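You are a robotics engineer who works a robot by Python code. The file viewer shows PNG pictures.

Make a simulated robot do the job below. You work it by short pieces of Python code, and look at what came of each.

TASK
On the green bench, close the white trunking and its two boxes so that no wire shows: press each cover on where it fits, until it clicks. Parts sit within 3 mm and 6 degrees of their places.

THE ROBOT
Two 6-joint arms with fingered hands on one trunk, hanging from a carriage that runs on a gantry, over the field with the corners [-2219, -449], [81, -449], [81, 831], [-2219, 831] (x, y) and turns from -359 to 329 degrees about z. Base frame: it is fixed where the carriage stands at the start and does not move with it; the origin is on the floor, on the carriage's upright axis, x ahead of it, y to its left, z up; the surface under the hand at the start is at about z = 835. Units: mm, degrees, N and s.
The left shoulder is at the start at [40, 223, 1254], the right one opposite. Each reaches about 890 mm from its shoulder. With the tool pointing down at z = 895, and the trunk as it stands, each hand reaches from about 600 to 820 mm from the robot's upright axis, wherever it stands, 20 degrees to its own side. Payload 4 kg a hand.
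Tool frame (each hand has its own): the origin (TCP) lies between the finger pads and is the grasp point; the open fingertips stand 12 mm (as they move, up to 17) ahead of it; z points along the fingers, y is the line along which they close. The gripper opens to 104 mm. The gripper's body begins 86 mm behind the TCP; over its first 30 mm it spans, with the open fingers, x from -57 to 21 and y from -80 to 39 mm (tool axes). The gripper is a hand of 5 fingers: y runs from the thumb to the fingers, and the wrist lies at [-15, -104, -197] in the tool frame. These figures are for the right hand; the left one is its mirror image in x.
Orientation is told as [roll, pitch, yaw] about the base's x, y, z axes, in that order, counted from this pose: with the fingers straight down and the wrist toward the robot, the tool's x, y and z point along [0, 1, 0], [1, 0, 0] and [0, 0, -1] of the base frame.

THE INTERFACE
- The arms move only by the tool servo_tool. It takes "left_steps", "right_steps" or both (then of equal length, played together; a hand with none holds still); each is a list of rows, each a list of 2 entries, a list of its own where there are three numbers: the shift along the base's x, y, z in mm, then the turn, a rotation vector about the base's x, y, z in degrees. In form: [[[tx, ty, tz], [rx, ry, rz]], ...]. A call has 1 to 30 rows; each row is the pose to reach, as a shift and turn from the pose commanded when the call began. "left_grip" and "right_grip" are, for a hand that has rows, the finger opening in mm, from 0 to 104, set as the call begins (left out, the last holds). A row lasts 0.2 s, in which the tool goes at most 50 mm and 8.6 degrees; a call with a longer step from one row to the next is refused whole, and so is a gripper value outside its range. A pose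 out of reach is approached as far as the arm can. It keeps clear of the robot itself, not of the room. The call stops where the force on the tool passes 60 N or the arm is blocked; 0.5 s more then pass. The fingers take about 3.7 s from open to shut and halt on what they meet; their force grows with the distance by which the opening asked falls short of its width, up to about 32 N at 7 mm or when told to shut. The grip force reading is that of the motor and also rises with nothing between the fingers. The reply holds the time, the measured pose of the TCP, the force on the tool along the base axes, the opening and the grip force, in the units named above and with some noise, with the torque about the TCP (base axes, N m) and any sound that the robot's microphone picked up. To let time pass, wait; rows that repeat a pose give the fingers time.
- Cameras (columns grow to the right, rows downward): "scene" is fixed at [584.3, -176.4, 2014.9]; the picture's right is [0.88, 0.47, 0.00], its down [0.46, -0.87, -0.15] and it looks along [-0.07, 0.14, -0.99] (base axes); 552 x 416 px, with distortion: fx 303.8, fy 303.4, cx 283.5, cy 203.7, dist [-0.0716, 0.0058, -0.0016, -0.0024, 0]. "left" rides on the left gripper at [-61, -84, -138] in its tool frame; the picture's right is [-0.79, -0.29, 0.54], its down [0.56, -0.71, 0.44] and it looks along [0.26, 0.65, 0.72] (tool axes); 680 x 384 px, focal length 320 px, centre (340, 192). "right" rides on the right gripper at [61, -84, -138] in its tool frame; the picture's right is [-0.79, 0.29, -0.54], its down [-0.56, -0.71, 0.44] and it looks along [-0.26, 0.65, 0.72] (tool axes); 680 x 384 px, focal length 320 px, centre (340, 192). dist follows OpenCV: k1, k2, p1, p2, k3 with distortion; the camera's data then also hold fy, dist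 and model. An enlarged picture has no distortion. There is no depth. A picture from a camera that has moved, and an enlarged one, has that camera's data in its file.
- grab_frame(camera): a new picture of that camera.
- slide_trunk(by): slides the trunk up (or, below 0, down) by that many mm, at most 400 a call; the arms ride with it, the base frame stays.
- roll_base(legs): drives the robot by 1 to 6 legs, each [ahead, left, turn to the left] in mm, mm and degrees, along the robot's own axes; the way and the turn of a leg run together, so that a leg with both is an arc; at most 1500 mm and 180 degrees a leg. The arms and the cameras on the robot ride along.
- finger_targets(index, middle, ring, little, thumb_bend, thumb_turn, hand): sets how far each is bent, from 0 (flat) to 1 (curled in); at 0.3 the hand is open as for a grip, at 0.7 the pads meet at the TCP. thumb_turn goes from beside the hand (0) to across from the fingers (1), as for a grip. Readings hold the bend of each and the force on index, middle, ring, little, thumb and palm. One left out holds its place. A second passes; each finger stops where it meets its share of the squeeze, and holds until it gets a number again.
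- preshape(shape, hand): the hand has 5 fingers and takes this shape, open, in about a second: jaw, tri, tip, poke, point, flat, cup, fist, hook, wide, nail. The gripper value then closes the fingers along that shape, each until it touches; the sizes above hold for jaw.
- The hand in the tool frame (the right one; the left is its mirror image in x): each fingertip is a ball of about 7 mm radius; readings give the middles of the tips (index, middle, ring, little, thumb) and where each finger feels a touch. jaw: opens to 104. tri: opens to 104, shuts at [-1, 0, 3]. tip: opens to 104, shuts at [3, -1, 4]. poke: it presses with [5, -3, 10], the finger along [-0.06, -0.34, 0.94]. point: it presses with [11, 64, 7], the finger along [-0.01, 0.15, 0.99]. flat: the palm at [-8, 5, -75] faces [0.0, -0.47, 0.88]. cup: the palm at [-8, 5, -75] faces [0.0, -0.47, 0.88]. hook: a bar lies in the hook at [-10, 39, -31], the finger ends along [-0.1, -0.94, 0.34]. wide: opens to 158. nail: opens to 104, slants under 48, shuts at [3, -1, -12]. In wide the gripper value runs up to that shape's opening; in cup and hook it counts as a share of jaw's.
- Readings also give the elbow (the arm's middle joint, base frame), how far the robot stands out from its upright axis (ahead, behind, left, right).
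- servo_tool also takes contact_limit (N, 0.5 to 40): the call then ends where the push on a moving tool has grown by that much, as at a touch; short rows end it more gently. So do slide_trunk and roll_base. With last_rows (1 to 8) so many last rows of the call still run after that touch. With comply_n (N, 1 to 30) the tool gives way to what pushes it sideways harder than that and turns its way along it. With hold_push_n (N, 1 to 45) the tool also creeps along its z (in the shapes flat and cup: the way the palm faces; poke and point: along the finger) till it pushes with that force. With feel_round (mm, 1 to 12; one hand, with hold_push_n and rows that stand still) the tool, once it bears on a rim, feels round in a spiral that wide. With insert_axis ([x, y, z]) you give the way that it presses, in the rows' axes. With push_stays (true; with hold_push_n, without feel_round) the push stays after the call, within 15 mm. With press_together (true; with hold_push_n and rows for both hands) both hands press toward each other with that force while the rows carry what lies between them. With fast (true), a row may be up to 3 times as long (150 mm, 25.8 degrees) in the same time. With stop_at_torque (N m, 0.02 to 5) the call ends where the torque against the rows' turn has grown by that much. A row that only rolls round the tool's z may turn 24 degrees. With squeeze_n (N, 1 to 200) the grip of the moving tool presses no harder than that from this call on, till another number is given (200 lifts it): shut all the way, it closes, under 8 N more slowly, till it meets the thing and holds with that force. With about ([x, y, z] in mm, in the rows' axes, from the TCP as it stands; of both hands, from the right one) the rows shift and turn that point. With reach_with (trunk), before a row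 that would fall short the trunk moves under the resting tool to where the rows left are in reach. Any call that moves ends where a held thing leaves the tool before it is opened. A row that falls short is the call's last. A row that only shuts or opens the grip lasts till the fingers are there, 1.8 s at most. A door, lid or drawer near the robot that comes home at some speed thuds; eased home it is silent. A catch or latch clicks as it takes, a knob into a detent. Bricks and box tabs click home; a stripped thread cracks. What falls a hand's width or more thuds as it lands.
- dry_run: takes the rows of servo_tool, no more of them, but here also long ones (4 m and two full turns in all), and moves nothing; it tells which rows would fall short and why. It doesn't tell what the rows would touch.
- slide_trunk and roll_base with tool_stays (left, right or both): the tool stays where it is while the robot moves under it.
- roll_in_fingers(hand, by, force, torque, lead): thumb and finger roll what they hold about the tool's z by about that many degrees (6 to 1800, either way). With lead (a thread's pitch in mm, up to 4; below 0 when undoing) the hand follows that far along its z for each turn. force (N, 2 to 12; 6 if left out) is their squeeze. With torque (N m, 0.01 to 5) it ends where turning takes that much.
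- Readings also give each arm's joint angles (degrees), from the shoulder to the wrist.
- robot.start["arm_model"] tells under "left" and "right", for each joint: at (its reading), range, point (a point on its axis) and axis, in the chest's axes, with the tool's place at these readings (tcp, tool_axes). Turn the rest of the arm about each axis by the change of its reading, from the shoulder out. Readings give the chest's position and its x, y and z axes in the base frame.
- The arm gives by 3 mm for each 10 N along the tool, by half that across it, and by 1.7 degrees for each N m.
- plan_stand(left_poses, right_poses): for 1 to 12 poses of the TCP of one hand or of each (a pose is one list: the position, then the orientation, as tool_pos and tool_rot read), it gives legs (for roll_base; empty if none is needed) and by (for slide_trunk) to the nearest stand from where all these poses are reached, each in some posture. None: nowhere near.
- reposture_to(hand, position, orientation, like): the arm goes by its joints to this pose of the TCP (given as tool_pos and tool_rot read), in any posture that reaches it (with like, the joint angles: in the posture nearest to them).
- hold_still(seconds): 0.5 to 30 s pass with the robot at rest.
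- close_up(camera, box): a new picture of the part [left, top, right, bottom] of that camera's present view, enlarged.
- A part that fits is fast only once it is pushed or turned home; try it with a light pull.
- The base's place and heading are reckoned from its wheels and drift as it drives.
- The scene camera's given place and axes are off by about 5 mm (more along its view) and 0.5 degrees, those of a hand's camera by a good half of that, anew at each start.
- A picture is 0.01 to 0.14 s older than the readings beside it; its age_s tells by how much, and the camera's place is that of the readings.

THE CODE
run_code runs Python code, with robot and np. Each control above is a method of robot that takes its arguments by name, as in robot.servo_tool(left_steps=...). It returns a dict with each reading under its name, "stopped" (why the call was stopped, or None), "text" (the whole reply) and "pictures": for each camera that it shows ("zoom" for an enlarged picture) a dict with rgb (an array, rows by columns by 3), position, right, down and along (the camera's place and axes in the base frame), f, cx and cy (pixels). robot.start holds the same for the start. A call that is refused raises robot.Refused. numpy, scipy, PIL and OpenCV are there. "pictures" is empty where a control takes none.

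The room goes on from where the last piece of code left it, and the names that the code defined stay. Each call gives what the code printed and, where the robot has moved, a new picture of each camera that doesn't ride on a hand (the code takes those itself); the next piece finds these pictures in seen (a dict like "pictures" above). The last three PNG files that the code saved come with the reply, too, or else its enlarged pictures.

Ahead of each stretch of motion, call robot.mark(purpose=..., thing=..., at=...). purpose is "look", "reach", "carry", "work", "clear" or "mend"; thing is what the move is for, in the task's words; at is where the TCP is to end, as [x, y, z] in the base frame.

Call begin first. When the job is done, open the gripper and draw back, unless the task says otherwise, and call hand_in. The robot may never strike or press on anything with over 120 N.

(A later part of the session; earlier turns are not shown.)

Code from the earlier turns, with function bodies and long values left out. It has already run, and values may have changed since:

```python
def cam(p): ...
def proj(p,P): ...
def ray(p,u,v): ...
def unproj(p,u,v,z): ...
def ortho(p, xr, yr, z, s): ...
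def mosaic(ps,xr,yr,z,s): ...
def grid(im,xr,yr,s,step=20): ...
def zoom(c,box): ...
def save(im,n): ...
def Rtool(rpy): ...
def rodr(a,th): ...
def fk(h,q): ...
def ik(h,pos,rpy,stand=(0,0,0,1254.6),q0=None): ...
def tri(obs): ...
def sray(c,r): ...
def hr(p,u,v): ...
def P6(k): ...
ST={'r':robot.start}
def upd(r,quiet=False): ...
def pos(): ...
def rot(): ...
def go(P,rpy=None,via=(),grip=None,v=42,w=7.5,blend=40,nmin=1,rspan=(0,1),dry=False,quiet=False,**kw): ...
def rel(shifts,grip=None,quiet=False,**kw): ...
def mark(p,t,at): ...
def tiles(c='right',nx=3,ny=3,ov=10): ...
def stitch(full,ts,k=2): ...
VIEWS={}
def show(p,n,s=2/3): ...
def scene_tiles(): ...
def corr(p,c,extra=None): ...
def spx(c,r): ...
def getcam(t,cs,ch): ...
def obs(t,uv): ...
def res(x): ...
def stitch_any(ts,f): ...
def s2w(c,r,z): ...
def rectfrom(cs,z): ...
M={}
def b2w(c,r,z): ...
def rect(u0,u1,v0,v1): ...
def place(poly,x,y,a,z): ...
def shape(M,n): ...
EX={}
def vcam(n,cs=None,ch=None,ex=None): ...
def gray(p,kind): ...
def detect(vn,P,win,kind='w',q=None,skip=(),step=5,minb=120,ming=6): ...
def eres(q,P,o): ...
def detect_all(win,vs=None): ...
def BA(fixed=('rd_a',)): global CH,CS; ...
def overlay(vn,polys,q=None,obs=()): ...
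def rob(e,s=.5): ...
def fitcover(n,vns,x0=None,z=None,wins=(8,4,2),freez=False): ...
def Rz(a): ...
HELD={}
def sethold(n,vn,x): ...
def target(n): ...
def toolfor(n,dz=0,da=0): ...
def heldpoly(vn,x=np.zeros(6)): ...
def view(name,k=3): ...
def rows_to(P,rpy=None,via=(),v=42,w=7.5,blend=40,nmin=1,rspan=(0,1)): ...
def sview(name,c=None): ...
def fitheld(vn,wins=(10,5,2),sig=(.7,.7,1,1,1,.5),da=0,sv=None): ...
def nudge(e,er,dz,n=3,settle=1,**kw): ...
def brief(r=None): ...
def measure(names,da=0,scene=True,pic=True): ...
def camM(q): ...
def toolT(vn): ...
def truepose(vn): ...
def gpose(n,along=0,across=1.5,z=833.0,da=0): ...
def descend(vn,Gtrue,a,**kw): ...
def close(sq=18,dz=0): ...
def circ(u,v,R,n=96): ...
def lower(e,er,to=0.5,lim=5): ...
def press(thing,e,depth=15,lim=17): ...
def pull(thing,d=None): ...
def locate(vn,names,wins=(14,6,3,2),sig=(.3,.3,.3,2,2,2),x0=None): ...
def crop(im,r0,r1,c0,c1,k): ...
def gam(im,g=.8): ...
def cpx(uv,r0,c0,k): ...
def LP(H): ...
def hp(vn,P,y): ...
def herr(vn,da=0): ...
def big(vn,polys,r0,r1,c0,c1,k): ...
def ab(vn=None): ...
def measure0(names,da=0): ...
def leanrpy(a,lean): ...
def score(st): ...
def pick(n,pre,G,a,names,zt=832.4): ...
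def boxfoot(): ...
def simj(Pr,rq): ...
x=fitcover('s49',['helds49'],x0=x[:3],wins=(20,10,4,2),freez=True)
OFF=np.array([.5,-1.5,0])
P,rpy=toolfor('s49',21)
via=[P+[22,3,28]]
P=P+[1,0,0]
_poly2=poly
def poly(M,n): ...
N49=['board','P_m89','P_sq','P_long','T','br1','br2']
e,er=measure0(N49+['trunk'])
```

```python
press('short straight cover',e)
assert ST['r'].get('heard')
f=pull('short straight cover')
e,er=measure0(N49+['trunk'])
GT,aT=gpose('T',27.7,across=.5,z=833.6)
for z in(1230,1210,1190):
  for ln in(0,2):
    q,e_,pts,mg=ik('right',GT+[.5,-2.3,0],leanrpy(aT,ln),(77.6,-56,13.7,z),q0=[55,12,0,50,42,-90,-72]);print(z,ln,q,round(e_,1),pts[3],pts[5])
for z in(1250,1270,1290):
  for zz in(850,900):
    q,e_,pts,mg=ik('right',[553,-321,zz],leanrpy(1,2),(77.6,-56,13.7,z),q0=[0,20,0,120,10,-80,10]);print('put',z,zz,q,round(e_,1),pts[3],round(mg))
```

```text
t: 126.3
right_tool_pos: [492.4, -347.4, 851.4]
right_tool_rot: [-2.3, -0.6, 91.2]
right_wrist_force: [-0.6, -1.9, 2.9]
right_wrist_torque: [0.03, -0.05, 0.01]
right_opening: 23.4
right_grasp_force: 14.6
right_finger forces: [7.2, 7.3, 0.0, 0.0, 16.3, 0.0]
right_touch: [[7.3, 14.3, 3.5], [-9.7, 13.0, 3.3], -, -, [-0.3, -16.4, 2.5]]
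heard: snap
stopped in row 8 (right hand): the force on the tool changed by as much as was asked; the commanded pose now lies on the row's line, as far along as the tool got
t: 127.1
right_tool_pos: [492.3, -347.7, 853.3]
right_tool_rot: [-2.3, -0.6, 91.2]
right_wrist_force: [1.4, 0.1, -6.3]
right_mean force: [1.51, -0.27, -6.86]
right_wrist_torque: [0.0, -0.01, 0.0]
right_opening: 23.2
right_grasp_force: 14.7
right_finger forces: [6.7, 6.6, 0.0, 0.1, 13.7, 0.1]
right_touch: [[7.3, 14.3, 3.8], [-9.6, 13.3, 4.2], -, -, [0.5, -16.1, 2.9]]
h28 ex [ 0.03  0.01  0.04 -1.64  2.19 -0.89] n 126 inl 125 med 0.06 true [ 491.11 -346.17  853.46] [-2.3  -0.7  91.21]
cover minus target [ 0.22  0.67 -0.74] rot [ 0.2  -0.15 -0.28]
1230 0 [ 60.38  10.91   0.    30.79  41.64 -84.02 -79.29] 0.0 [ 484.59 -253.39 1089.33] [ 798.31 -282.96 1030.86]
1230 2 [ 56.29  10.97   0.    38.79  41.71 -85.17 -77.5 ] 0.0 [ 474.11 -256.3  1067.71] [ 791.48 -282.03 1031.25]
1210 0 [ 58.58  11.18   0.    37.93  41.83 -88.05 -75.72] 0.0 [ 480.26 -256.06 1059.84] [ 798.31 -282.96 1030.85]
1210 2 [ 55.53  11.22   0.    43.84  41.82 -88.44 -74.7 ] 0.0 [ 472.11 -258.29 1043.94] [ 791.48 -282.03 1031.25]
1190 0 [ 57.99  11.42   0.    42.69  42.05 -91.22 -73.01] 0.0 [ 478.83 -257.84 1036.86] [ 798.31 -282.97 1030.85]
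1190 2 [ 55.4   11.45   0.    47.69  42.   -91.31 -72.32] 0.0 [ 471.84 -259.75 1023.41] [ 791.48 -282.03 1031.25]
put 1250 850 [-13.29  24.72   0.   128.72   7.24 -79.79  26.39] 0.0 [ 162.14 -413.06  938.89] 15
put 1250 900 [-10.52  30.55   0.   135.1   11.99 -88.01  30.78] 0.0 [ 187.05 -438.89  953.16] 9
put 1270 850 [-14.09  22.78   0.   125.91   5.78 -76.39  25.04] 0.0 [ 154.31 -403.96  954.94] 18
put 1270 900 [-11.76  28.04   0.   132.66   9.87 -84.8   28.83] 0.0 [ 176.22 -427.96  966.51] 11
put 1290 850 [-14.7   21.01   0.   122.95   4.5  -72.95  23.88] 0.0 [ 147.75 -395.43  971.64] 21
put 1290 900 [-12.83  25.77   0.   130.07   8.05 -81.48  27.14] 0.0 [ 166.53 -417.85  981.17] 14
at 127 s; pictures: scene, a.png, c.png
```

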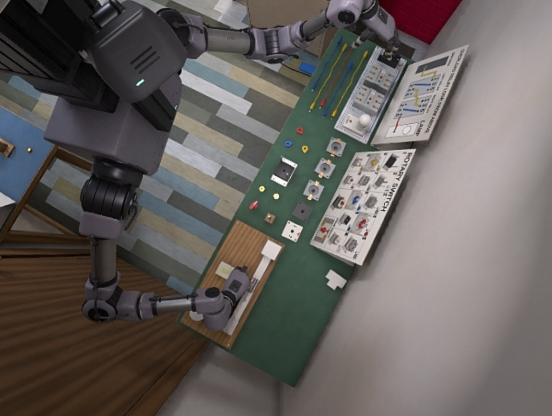

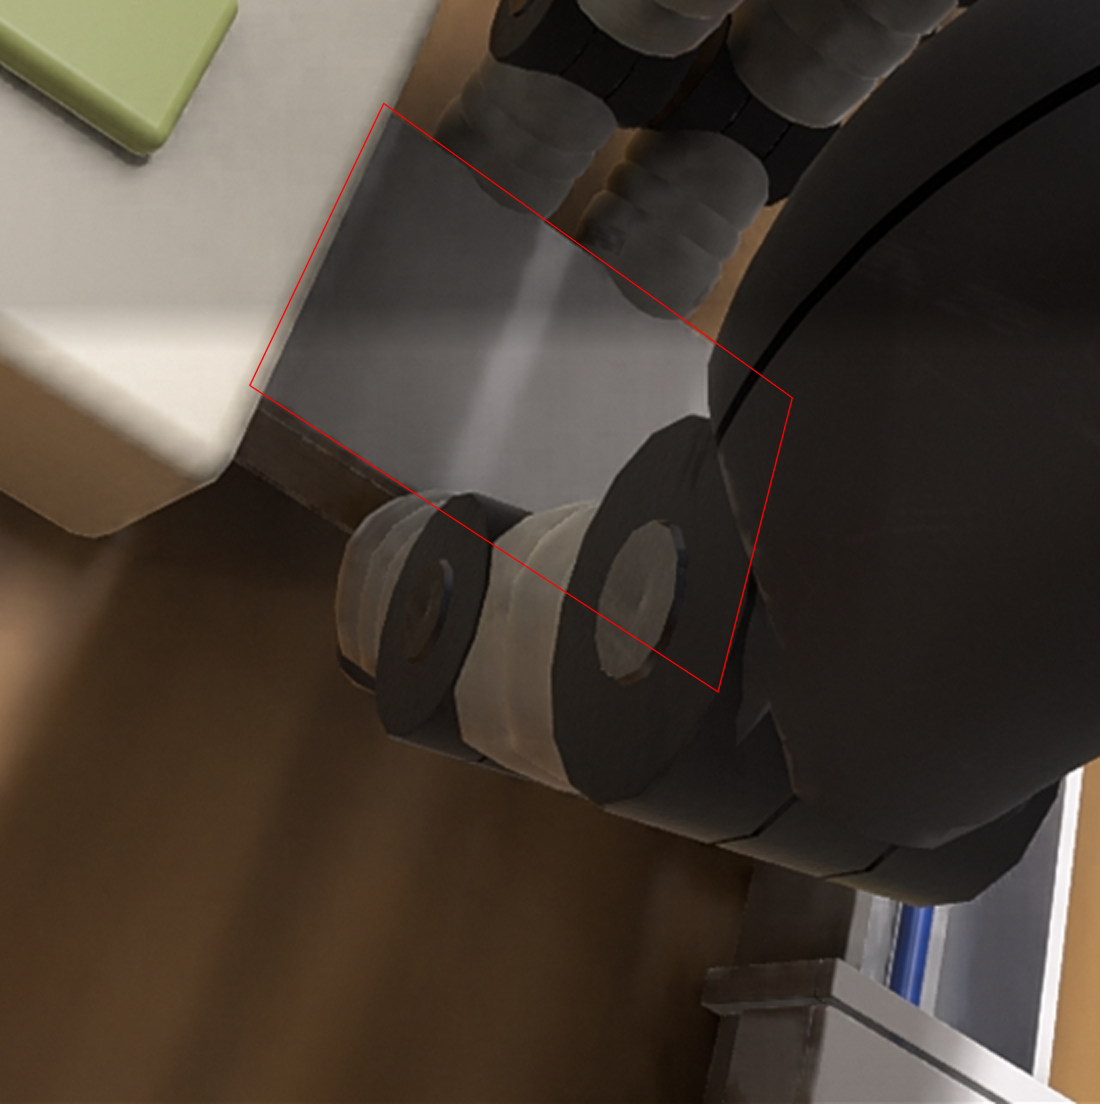

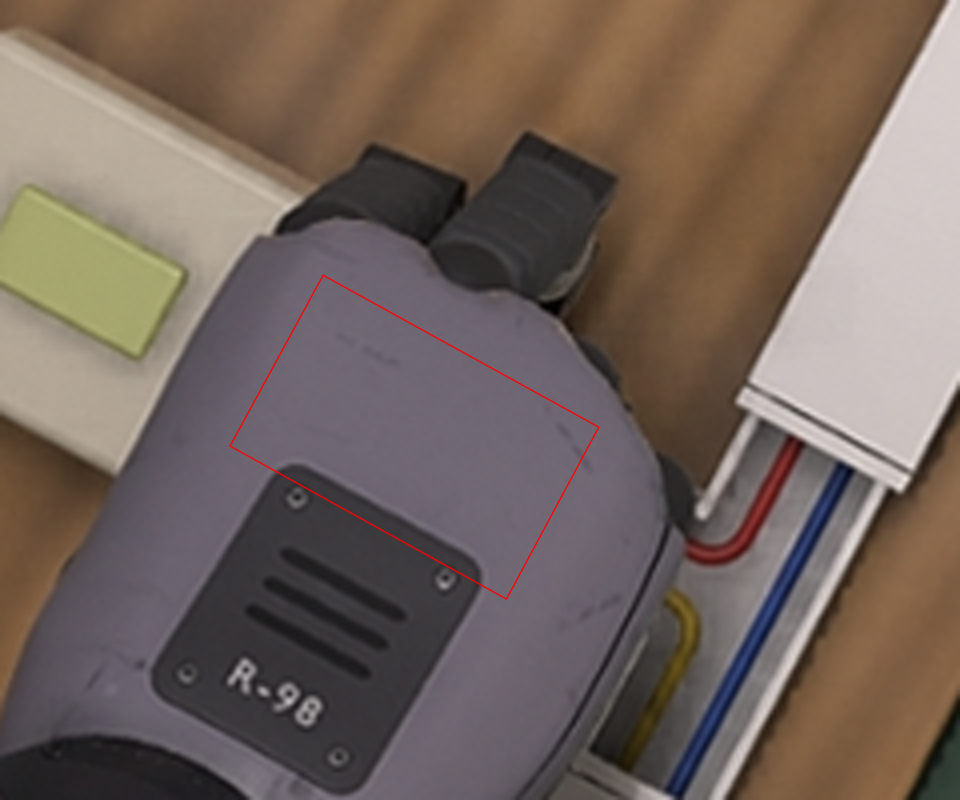

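```python
mark('clear','short straight cover',pos())
rel([[0,0,-3]],grip=48,quiet=True);brief()
rpT=leanrpy(aT,1.5)
mark('reach','T cover',GT)
go([690,-245,895],rpT,via=[pos()+[3,0,42]],blend=30,rspan=(.15,1),quiet=True);brief()
upd(robot.slide_trunk(by=-115,tool_stays='right'))
sview('s10');save(overlay('s10',[poly(M,n) for n in['T','P_s49']])[100:1050,150:1300],'c.png')
P=GT+[0,-2.3,27];via=[P+[-8,-5,34]]
go(P,rpT,via=via,v=28,blend=30,dry=True);go(P+[2,0,-33],rpT,via=via,v=28,blend=30,dry=True)
v=view('midT');locate('midT',['T','P_sq','board']);show(overlay('midT',[poly(M,'T')]),'a.png')
```

```text
t: 127.8
right_tool_pos: [490.7, -347.6, 853.3]
right_tool_rot: [-2.3, -0.7, 91.2]
right_wrist_force: [1.1, 0.7, -0.8]
right_wrist_torque: [0.0, 0.0, -0.01]
right_opening: 25.9
right_grasp_force: 0.0
right_finger forces: [0.5, 0.5, 0.0, 0.1, 0.6, 0.0]
right_touch: [[6.9, 14.0, 3.7], [-10.2, 13.1, 4.1], -, -, [-1.7, -16.4, 3.5]]
t: 130.4
right_tool_pos: [692.3, -245.7, 893.5]
right_tool_rot: [-1.0, 0.2, 82.2]
right_wrist_force: [1.1, 0.1, 0.0]
right_wrist_torque: [0.01, 0.0, 0.0]
right_opening: 47.1
right_grasp_force: 0.0
right_finger forces: [0.0, 0.0, 0.0, 0.1, 0.0, 0.1]
t: 132.8
right_tool_pos: [692.2, -245.3, 894.7]
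right_tool_rot: [-1.1, 0.2, 82.2]
right_wrist_force: [-0.4, 0.0, 0.4]
right_wrist_torque: [0.02, -0.01, 0.02]
right_opening: 47.1
right_grasp_force: 0.0
right_bend: [0.51, 0.51, 0.95, 0.96, 0.52, 1.0]
right_finger forces: [0.1, 0.0, 0.0, 0.0, 0.1, 0.0]
right_fingertips: [[7.8, 31.9, 5.1], [-9.7, 30.8, 4.2], [-26.4, -6.7, -55.1], [-41.5, -10.0, -62.1], [-0.3, -31.0, 3.3]]
right_joint angles: [33.1, 25.9, 0.0, 92.5, 61.2, -105.1, -52.3]
right_elbow: [396.1, -363.8, 963.0]
robot x, y, heading: [74.6, -54.3, 13.6]
stands out: [669.0, 94.0, 487.0, 485.0]
chest position: [77.9, -54.8, 1206.4]
9 every row is in reach
right fingertips at the last pose, as now bent (base frame): [[794.0, -144.0, 854.0], [811.0, -148.0, 856.0], [820.0, -187.0, 915.0], [835.0, -192.0, 923.0], [793.0, -209.0, 857.0]]
10 every row is in reach
right fingertips at the last pose, as now bent (base frame): [[796.0, -144.0, 821.0], [813.0, -148.0, 823.0], [822.0, -187.0, 882.0], [837.0, -192.0, 890.0], [795.0, -209.0, 824.0]]
midT ex [ 0.23  0.14  0.08 -0.7   2.09 -1.03] n 175 inl 165 med 0.14 true [ 691.49 -243.62  893.81] [-1.01 -0.19 82.42]
at 133 s; pictures: scene, c.png, a.png
```

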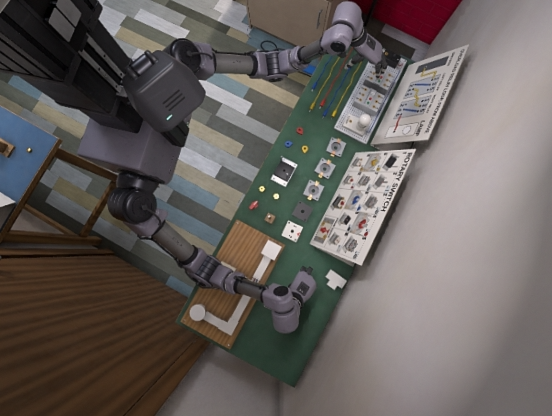

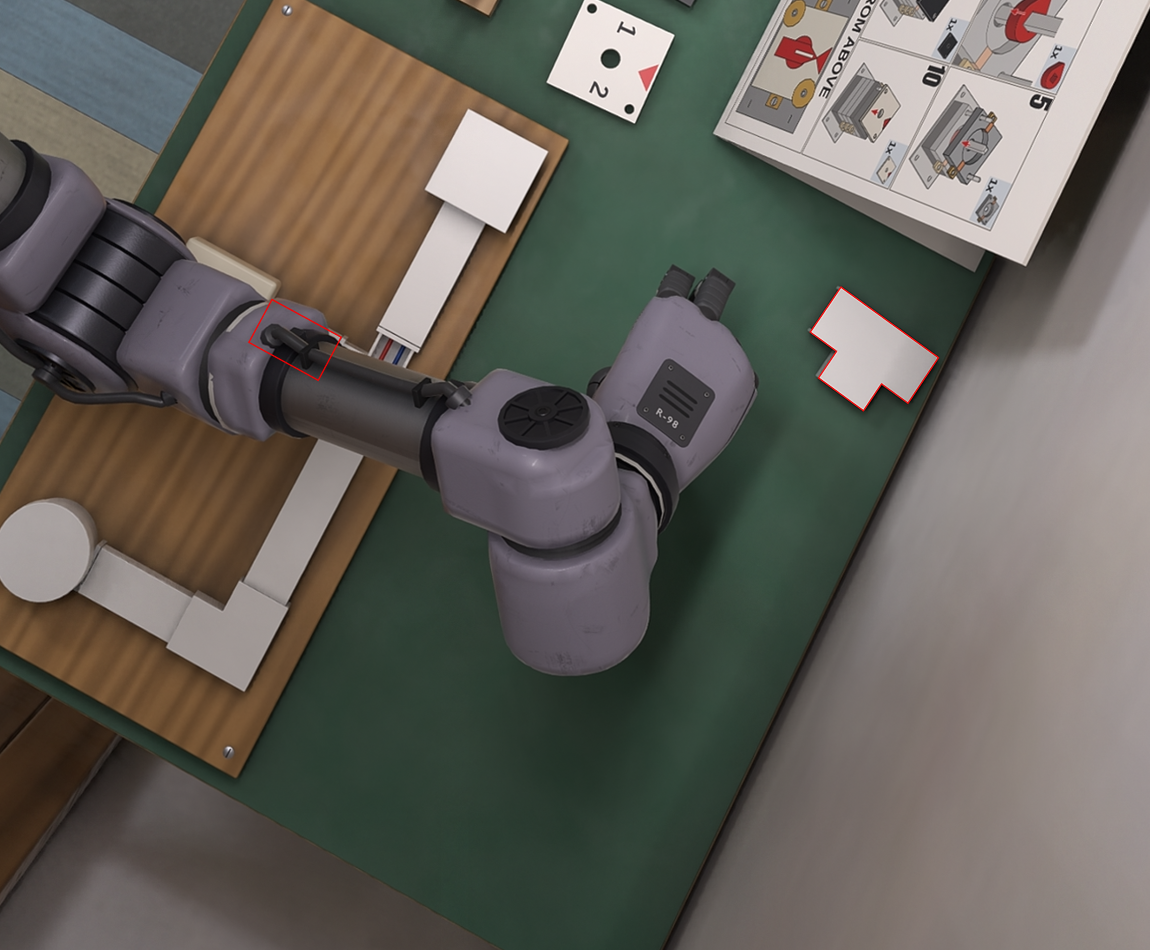

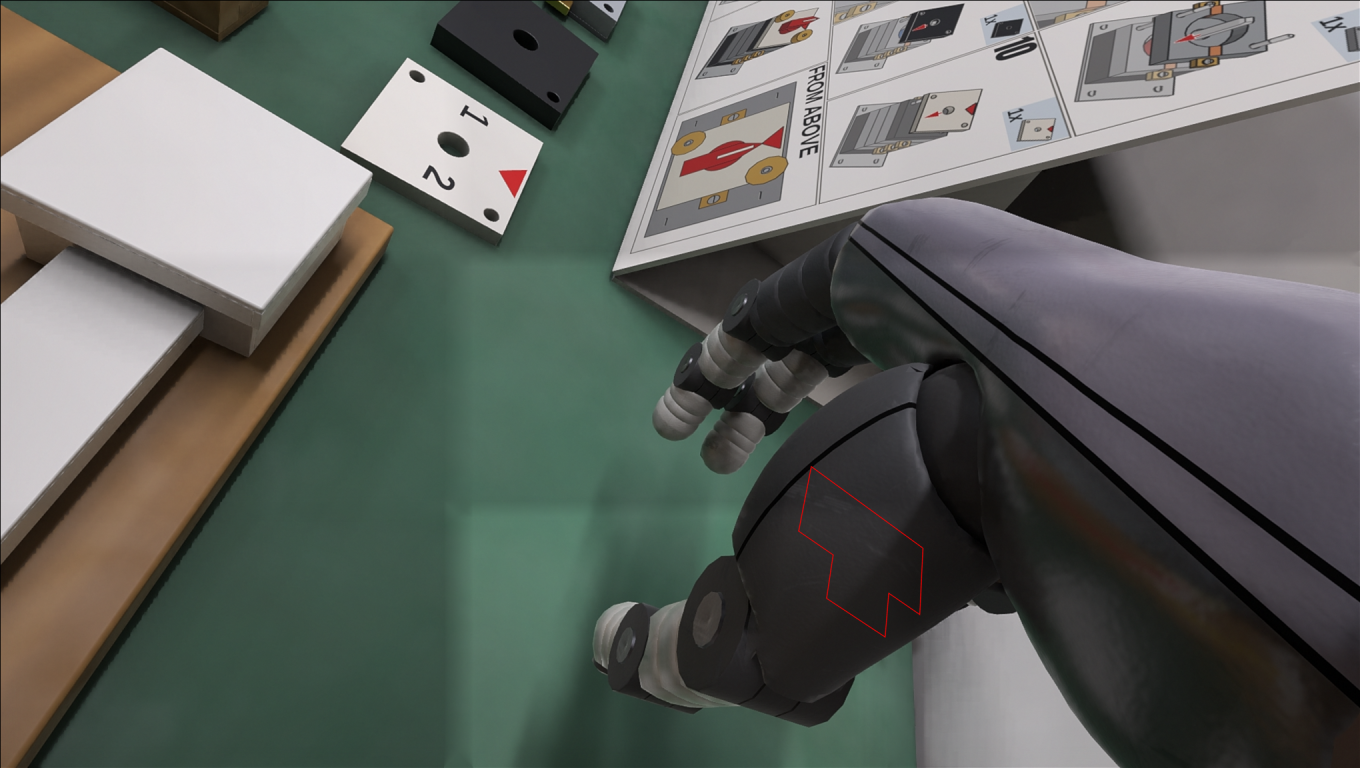

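```python
go(P+[0,-1,0],rpT,via=via,v=28,blend=30)
v=view('preT');locate('preT',['T'],sig=(.15,.15,.15,2,2,1));sview('s11')
x=fitcover('T',['preT','s11']);t,_=truepose('preT');print('tcp in cover frame',Rz(x[2]).T@(t-[x[0],x[1],x[3]]))
show(overlay('preT',[poly(M,'T')]),'a.png');save(overlay('s11',[poly(M,n) for n in['T','P_s49']])[100:1050,150:1300],'c.png')
```

```text
t: 134.9
right_tool_pos: [795.6, -177.6, 859.9]
right_tool_rot: [-1.7, -0.1, 82.2]
right_wrist_force: [0.6, 0.3, 1.0]
right_wrist_torque: [0.05, 0.0, -0.01]
right_opening: 47.1
right_grasp_force: 0.1
right_bend: [0.51, 0.51, 0.95, 0.96, 0.52, 1.0]
right_finger forces: [0.0, 0.1, 0.0, 0.0, 0.0, 0.1]
right_fingertips: [[7.8, 31.9, 5.1], [-9.7, 30.8, 4.2], [-26.4, -6.7, -55.1], [-41.5, -10.0, -62.1], [-0.3, -31.0, 3.3]]
right_joint angles: [55.5, 11.8, 0.0, 49.2, 42.2, -93.0, -71.2]
right_elbow: [471.4, -259.5, 1040.1]
right joints allow a turn about the tool's z of: [170.0, -10.0]
robot x, y, heading: [74.6, -54.3, 13.6]
stands out: [733.0, 94.0, 487.0, 442.0]
chest position: [77.8, -54.8, 1206.4]
preT ex [ 0.17  0.13 -0.1  -1.2   1.98 -0.45] n 105 inl 89 med 0.13 true [ 794.76 -176.05  860.32] [-1.62 -0.11 82.26]
T [ 824.65 -179.4    82.2   836.17] n 115 inl 99 med 0.13
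tcp in cover frame [-0.74 30.07 24.15]
at 135 s; pictures: scene, a.png, c.png
```

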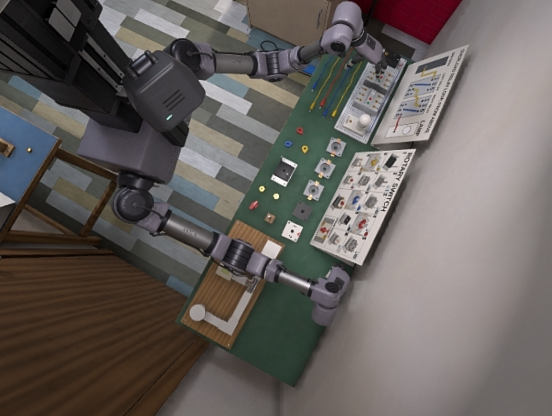

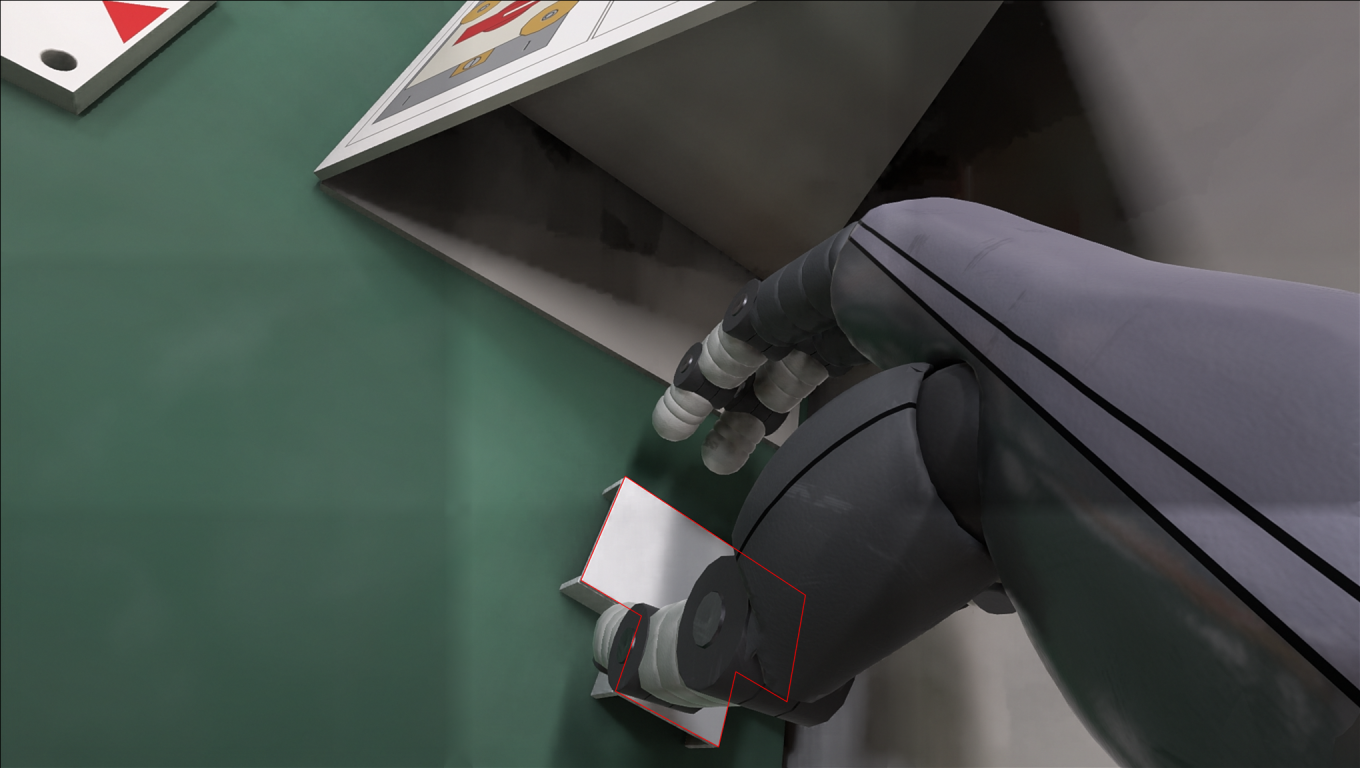

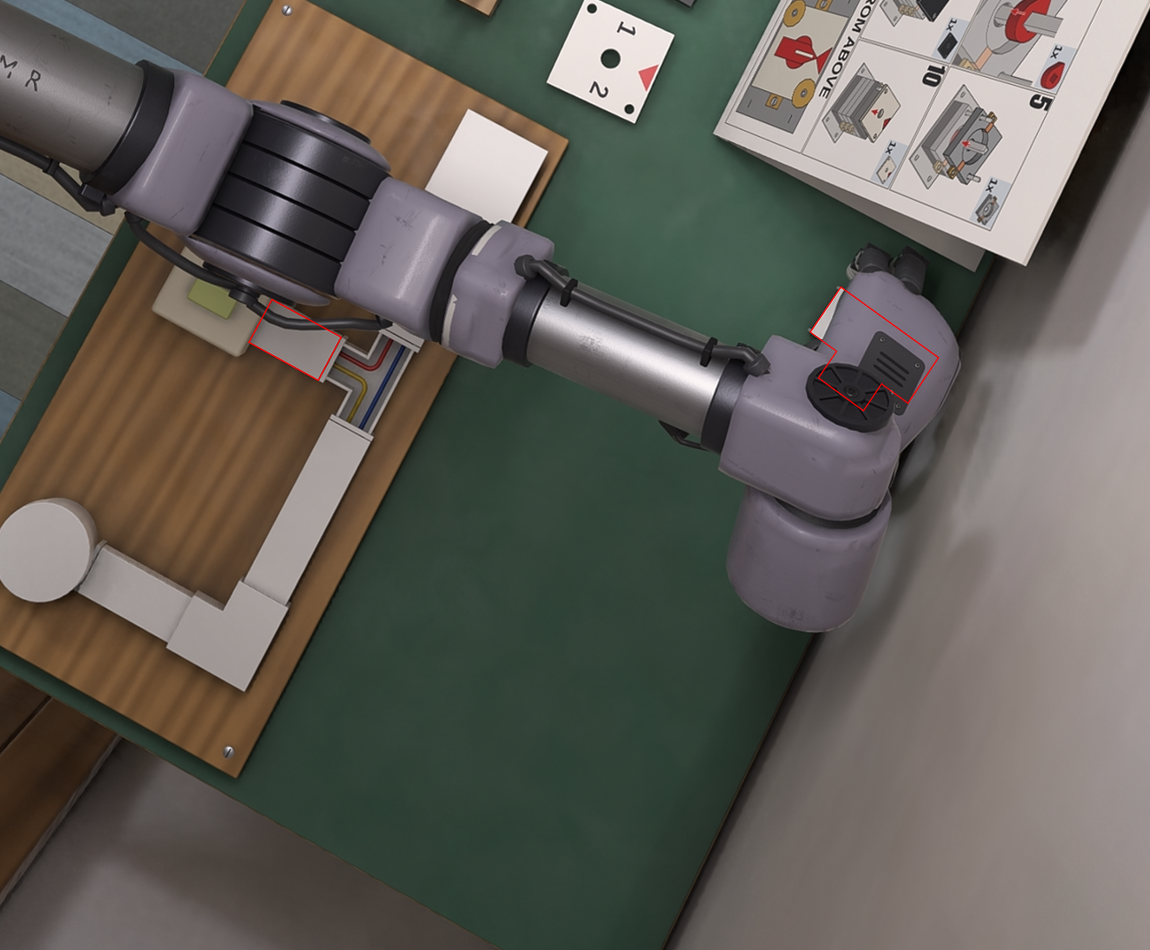

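```python
M['T_x'],M['T_y'],M['T_a']=x[:3]
GT,aT=gpose('T',28,across=.3,z=833.3)
descend('preT',GT,rpT)
v=view('atT');locate('atT',['T'],sig=(.15,.15,.15,2,2,1));sview('s11')
x=fitcover('T',['atT','s11']);t,_=truepose('atT');print('tcp in cover frame',Rz(x[2]).T@(t-[x[0],x[1],x[3]]),ST['r']['right_joint angles'])
save(big('atT',[place(shape(M,'T')[0],*x)],500,1150,500,1400,1.4),'a.png')
```

```text
t: 136.2
right_tool_pos: [798.9, -175.8, 832.2]
right_tool_rot: [-1.7, -0.1, 82.2]
right_wrist_force: [0.1, -0.2, 0.0]
right_wrist_torque: [0.02, -0.02, 0.02]
right_opening: 47.1
right_grasp_force: 0.2
right_finger forces: [0.6, 0.0, 0.0, 0.0, 0.0, 0.0]
right_touch: [[13.2, 32.8, 12.3], -, -, -, -]
atT ex [ 0.07  0.06  0.   -2.4   2.77 -0.11] n 98 inl 98 med 0.07 true [ 797.68 -174.52  833.22] [-1.51  0.   82.31]
T [ 824.65 -179.4    82.2   836.17] n 108 inl 107 med 0.08
tcp in cover frame [ 1.18 27.39 -2.95] [56.7, 11.3, 0.0, 42.1, 41.6, -88.4, -75.0]
at 136 s; pictures: scene, a.png
```

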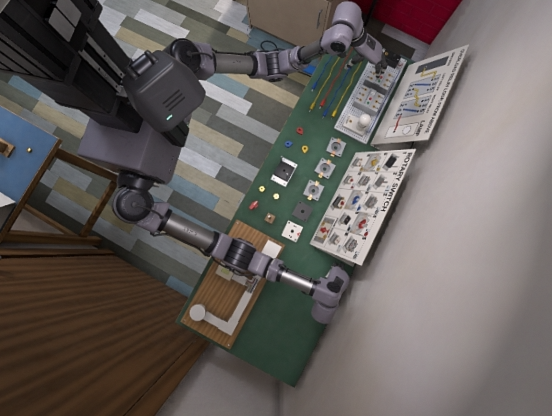

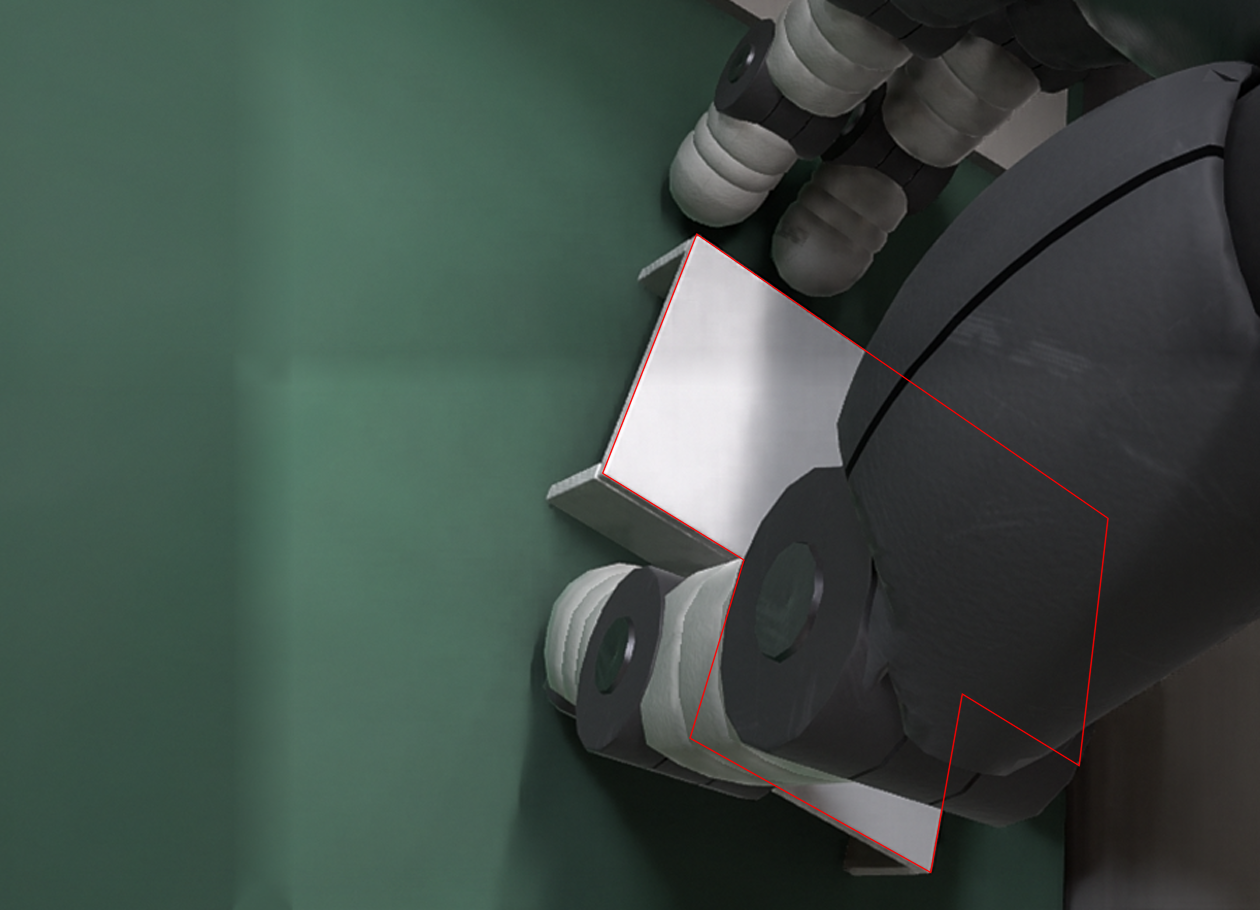

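```python
close(18,dz=.3)
view('heldT');sview('s12')
# the hand stood still: keep the camera pose found just before
for k_ in('position','right','down','along','tp'): VIEWS['heldT'][k_]=VIEWS['atT'][k_]
EX['heldT']=EX['atT']
x=fitcover('T',['heldT'],wins=(16,8,4,2),freez=True);sethold('T','heldT',x)
fitheld('heldT',wins=(3,2),da=x[2])
HT=dict(HELD)
save(big('heldT',[heldpoly('heldT')[0]],600,1152,750,1300,2),'a.png')
P,rpy=toolfor('T',21);P=P+OFF;print(P,rpy)
p0=pos()+[0,0,62];r0=rot()
q=ST['r']['right_joint angles']
for u in np.linspace(0,1,9):
    ur=np.clip((u-.1)/.8,0,1);q,e_,pts,mg=ik('right',p0+(P+[0,0,20]-p0)*u,r0+(rpy-r0)*ur,(77.8,-54.8,13.7,1268.4),q0=q);print(q,round(e_,1),pts[3])
```

```text
t: 138.4
right_tool_pos: [798.8, -176.0, 832.1]
right_tool_rot: [-1.7, -0.1, 82.2]
right_wrist_force: [-0.1, 0.2, 0.1]
right_mean force: [0.24, 0.23, 0.56]
right_wrist_torque: [-0.02, 0.03, 0.0]
right_opening: 26.9
right_grasp_force: 18.0
right_finger forces: [9.8, 8.4, 0.0, 0.0, 17.7, 0.0]
right_touch: [[7.0, 15.9, 4.7], [-10.2, 14.5, 4.3], -, -, [0.3, -19.9, 3.4]]
T [ 824.9  -180.61   82.5   836.34] n 84 inl 82 med 0.07
in tool [-27.86  -2.39  -2.39]
held change [ 0.05 -0.02  0.03  0.03 -0.03 -0.04] inl [(100, 103)] | cover minus target [272.38 167.52 -20.42] rot [ 0.03  0.05 -0.1 ]
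[ 555.45 -321.9   874.61] [-1.56  0.03 -0.1 ]
[ 56.22  11.24   0.    42.88  41.91 -88.5  -74.8 ] 0.0 [ 474.23 -256.73 1105.91]
[ 45.27  13.9    0.    62.82  45.   -93.59 -66.18] 0.0 [ 440.26 -281.09 1054.82]
[ 33.62  16.77   0.    81.88  44.47 -91.36 -49.11] 0.0 [ 394.68 -309.29 1010.82]
[ 24.04  19.31   0.    95.7   40.98 -88.05 -33.45] 0.0 [ 351.79 -334.7   984.18]
[ 15.6   21.28   0.   106.46  34.96 -85.25 -18.42] 0.0 [ 311.1  -356.    967.72]
[  8.09  22.4    0.   114.92  27.02 -83.85  -4.03] 0.0 [ 273.14 -371.67  957.71]
[  1.56  22.5    0.   121.51  17.97 -84.24   9.37] 0.0 [ 238.43 -380.7   951.45]
[ -3.97  21.6    0.   126.57   8.61 -86.3   21.45] 0.0 [ 207.26 -383.16  947.16]
[-11.83  28.16   0.   131.78   9.71 -84.06  29.94] 0.0 [ 176.31 -427.48  965.3 ]
at 138 s; pictures: scene, a.png
```

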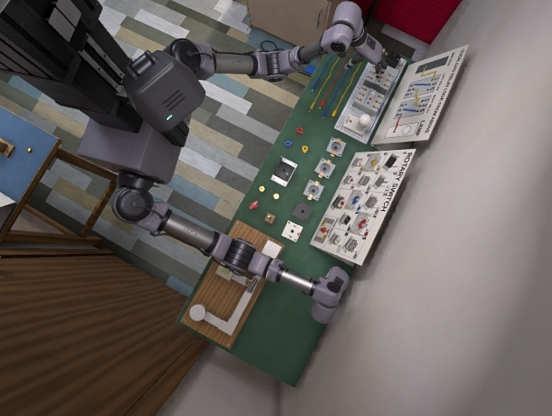

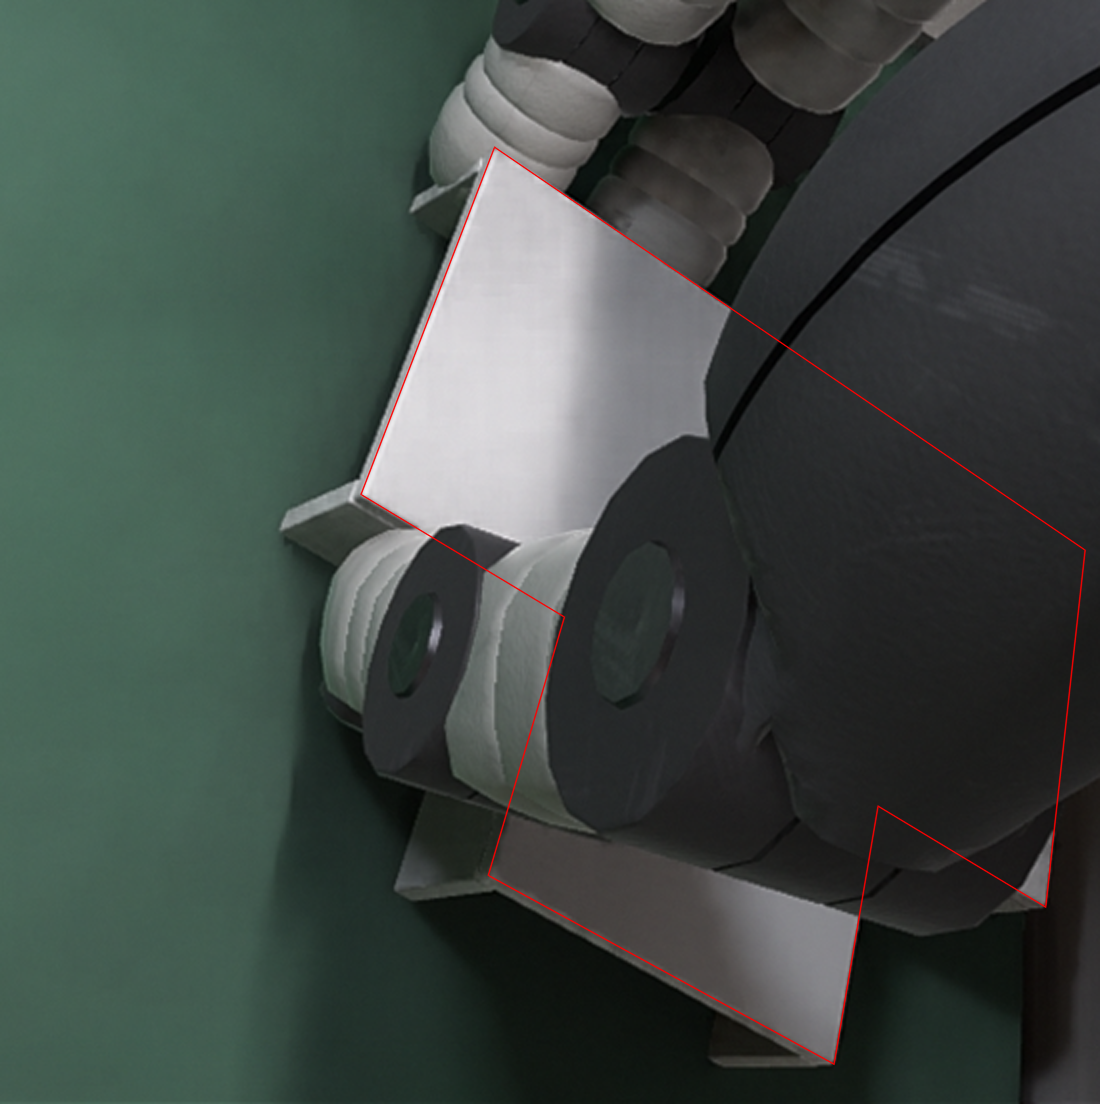

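```python
mark('carry','T cover',toolfor('T')[0])
upd(robot.slide_trunk(by=62),True);brief()
via=[P+[4,2,21]]
rows=rows_to(P,rpy,via,v=34,blend=25,rspan=(.1,.9));txt=robot.dry_run(right_steps=rows)['text'];print(txt)
print(robot.dry_run(right_steps=rows_to(P+[0,0,-36],rpy,via,v=34,blend=25,rspan=(.1,.9)))['text'])
assert txt.startswith('every row')
go(P,rpy,via=via,v=34,blend=25,rspan=(.1,.9))
NT=['board','P_m89','P_sq','P_s49','P_long']
e,er=measure0(NT)
vn=ST['vn']
save(np.vstack([np.hstack([gam(crop(VIEWS[k_]['rgb'],650,900,870,1130,3)) for k_ in('heldT',vn)]),np.hstack([gam(crop(VIEWS[k_]['rgb'],960,1150,900,1290,2),.6) for k_ in('heldT',vn)])]),'b.png')
```

```text
t: 139.7
right_tool_pos: [797.7, -176.7, 894.6]
right_tool_rot: [-1.7, -0.1, 82.2]
right_wrist_force: [-0.4, 0.2, 0.3]
right_wrist_torque: [-0.04, 0.0, 0.04]
right_opening: 26.9
right_grasp_force: 17.5
right_finger forces: [9.2, 8.4, 0.0, 0.0, 17.8, 0.1]
right_touch: [[7.4, 15.4, 4.1], [-10.0, 16.0, 4.6], -, -, [-0.4, -20.0, 2.8]]
every row is in reach
right fingertips at the last pose, as now bent (base frame): [[577.0, -315.0, 870.0], [577.0, -332.0, 871.0], [552.0, -347.0, 940.0], [549.0, -363.0, 947.0], [533.0, -322.0, 872.0]]
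every row is in reach
right fingertips at the last pose, as now bent (base frame): [[577.0, -315.0, 834.0], [577.0, -332.0, 835.0], [552.0, -347.0, 904.0], [549.0, -363.0, 911.0], [533.0, -322.0, 836.0]]
t: 143.6
right_tool_pos: [555.5, -323.0, 875.2]
right_tool_rot: [-1.3, 0.3, -0.1]
right_wrist_force: [-0.2, 0.6, 0.0]
right_wrist_torque: [-0.01, 0.04, -0.04]
right_opening: 26.2
right_grasp_force: 18.0
right_bend: [0.6, 0.6, 1.0, 1.0, 0.57, 1.0]
right_finger forces: [9.5, 7.6, 0.0, 0.0, 17.1, 0.1]
right_fingertips: [[6.3, 20.0, 4.9], [-10.1, 20.0, 4.4], [-26.9, -4.8, -65.5], [-42.6, -6.3, -71.3], [1.6, -23.9, 2.8]]
right_touch: [[7.3, 16.2, 3.8], [-10.1, 14.9, 4.0], -, -, [-0.3, -20.4, 2.2]]
right_joint angles: [-12.7, 26.5, 0.0, 129.1, 8.6, -81.0, 28.8]
right_elbow: [168.3, -419.1, 963.2]
right joints allow a turn about the tool's z of: [80.0, -120.0]
robot x, y, heading: [74.6, -54.3, 13.6]
stands out: [668.0, 94.0, 487.0, 448.0]
chest position: [77.4, -54.4, 1268.1]
h29 ex [ 0.1  -0.2   0.15  1.01  0.2  -0.59] n 285 inl 267 med 0.19 true [ 555.66 -321.98  874.44] [-1.19  0.06  0.02]
cover minus target [ 0.77 -1.6  20.65] rot [0.37 0.04 0.12]
at 144 s; pictures: scene, a.png, c.png, b.png
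```

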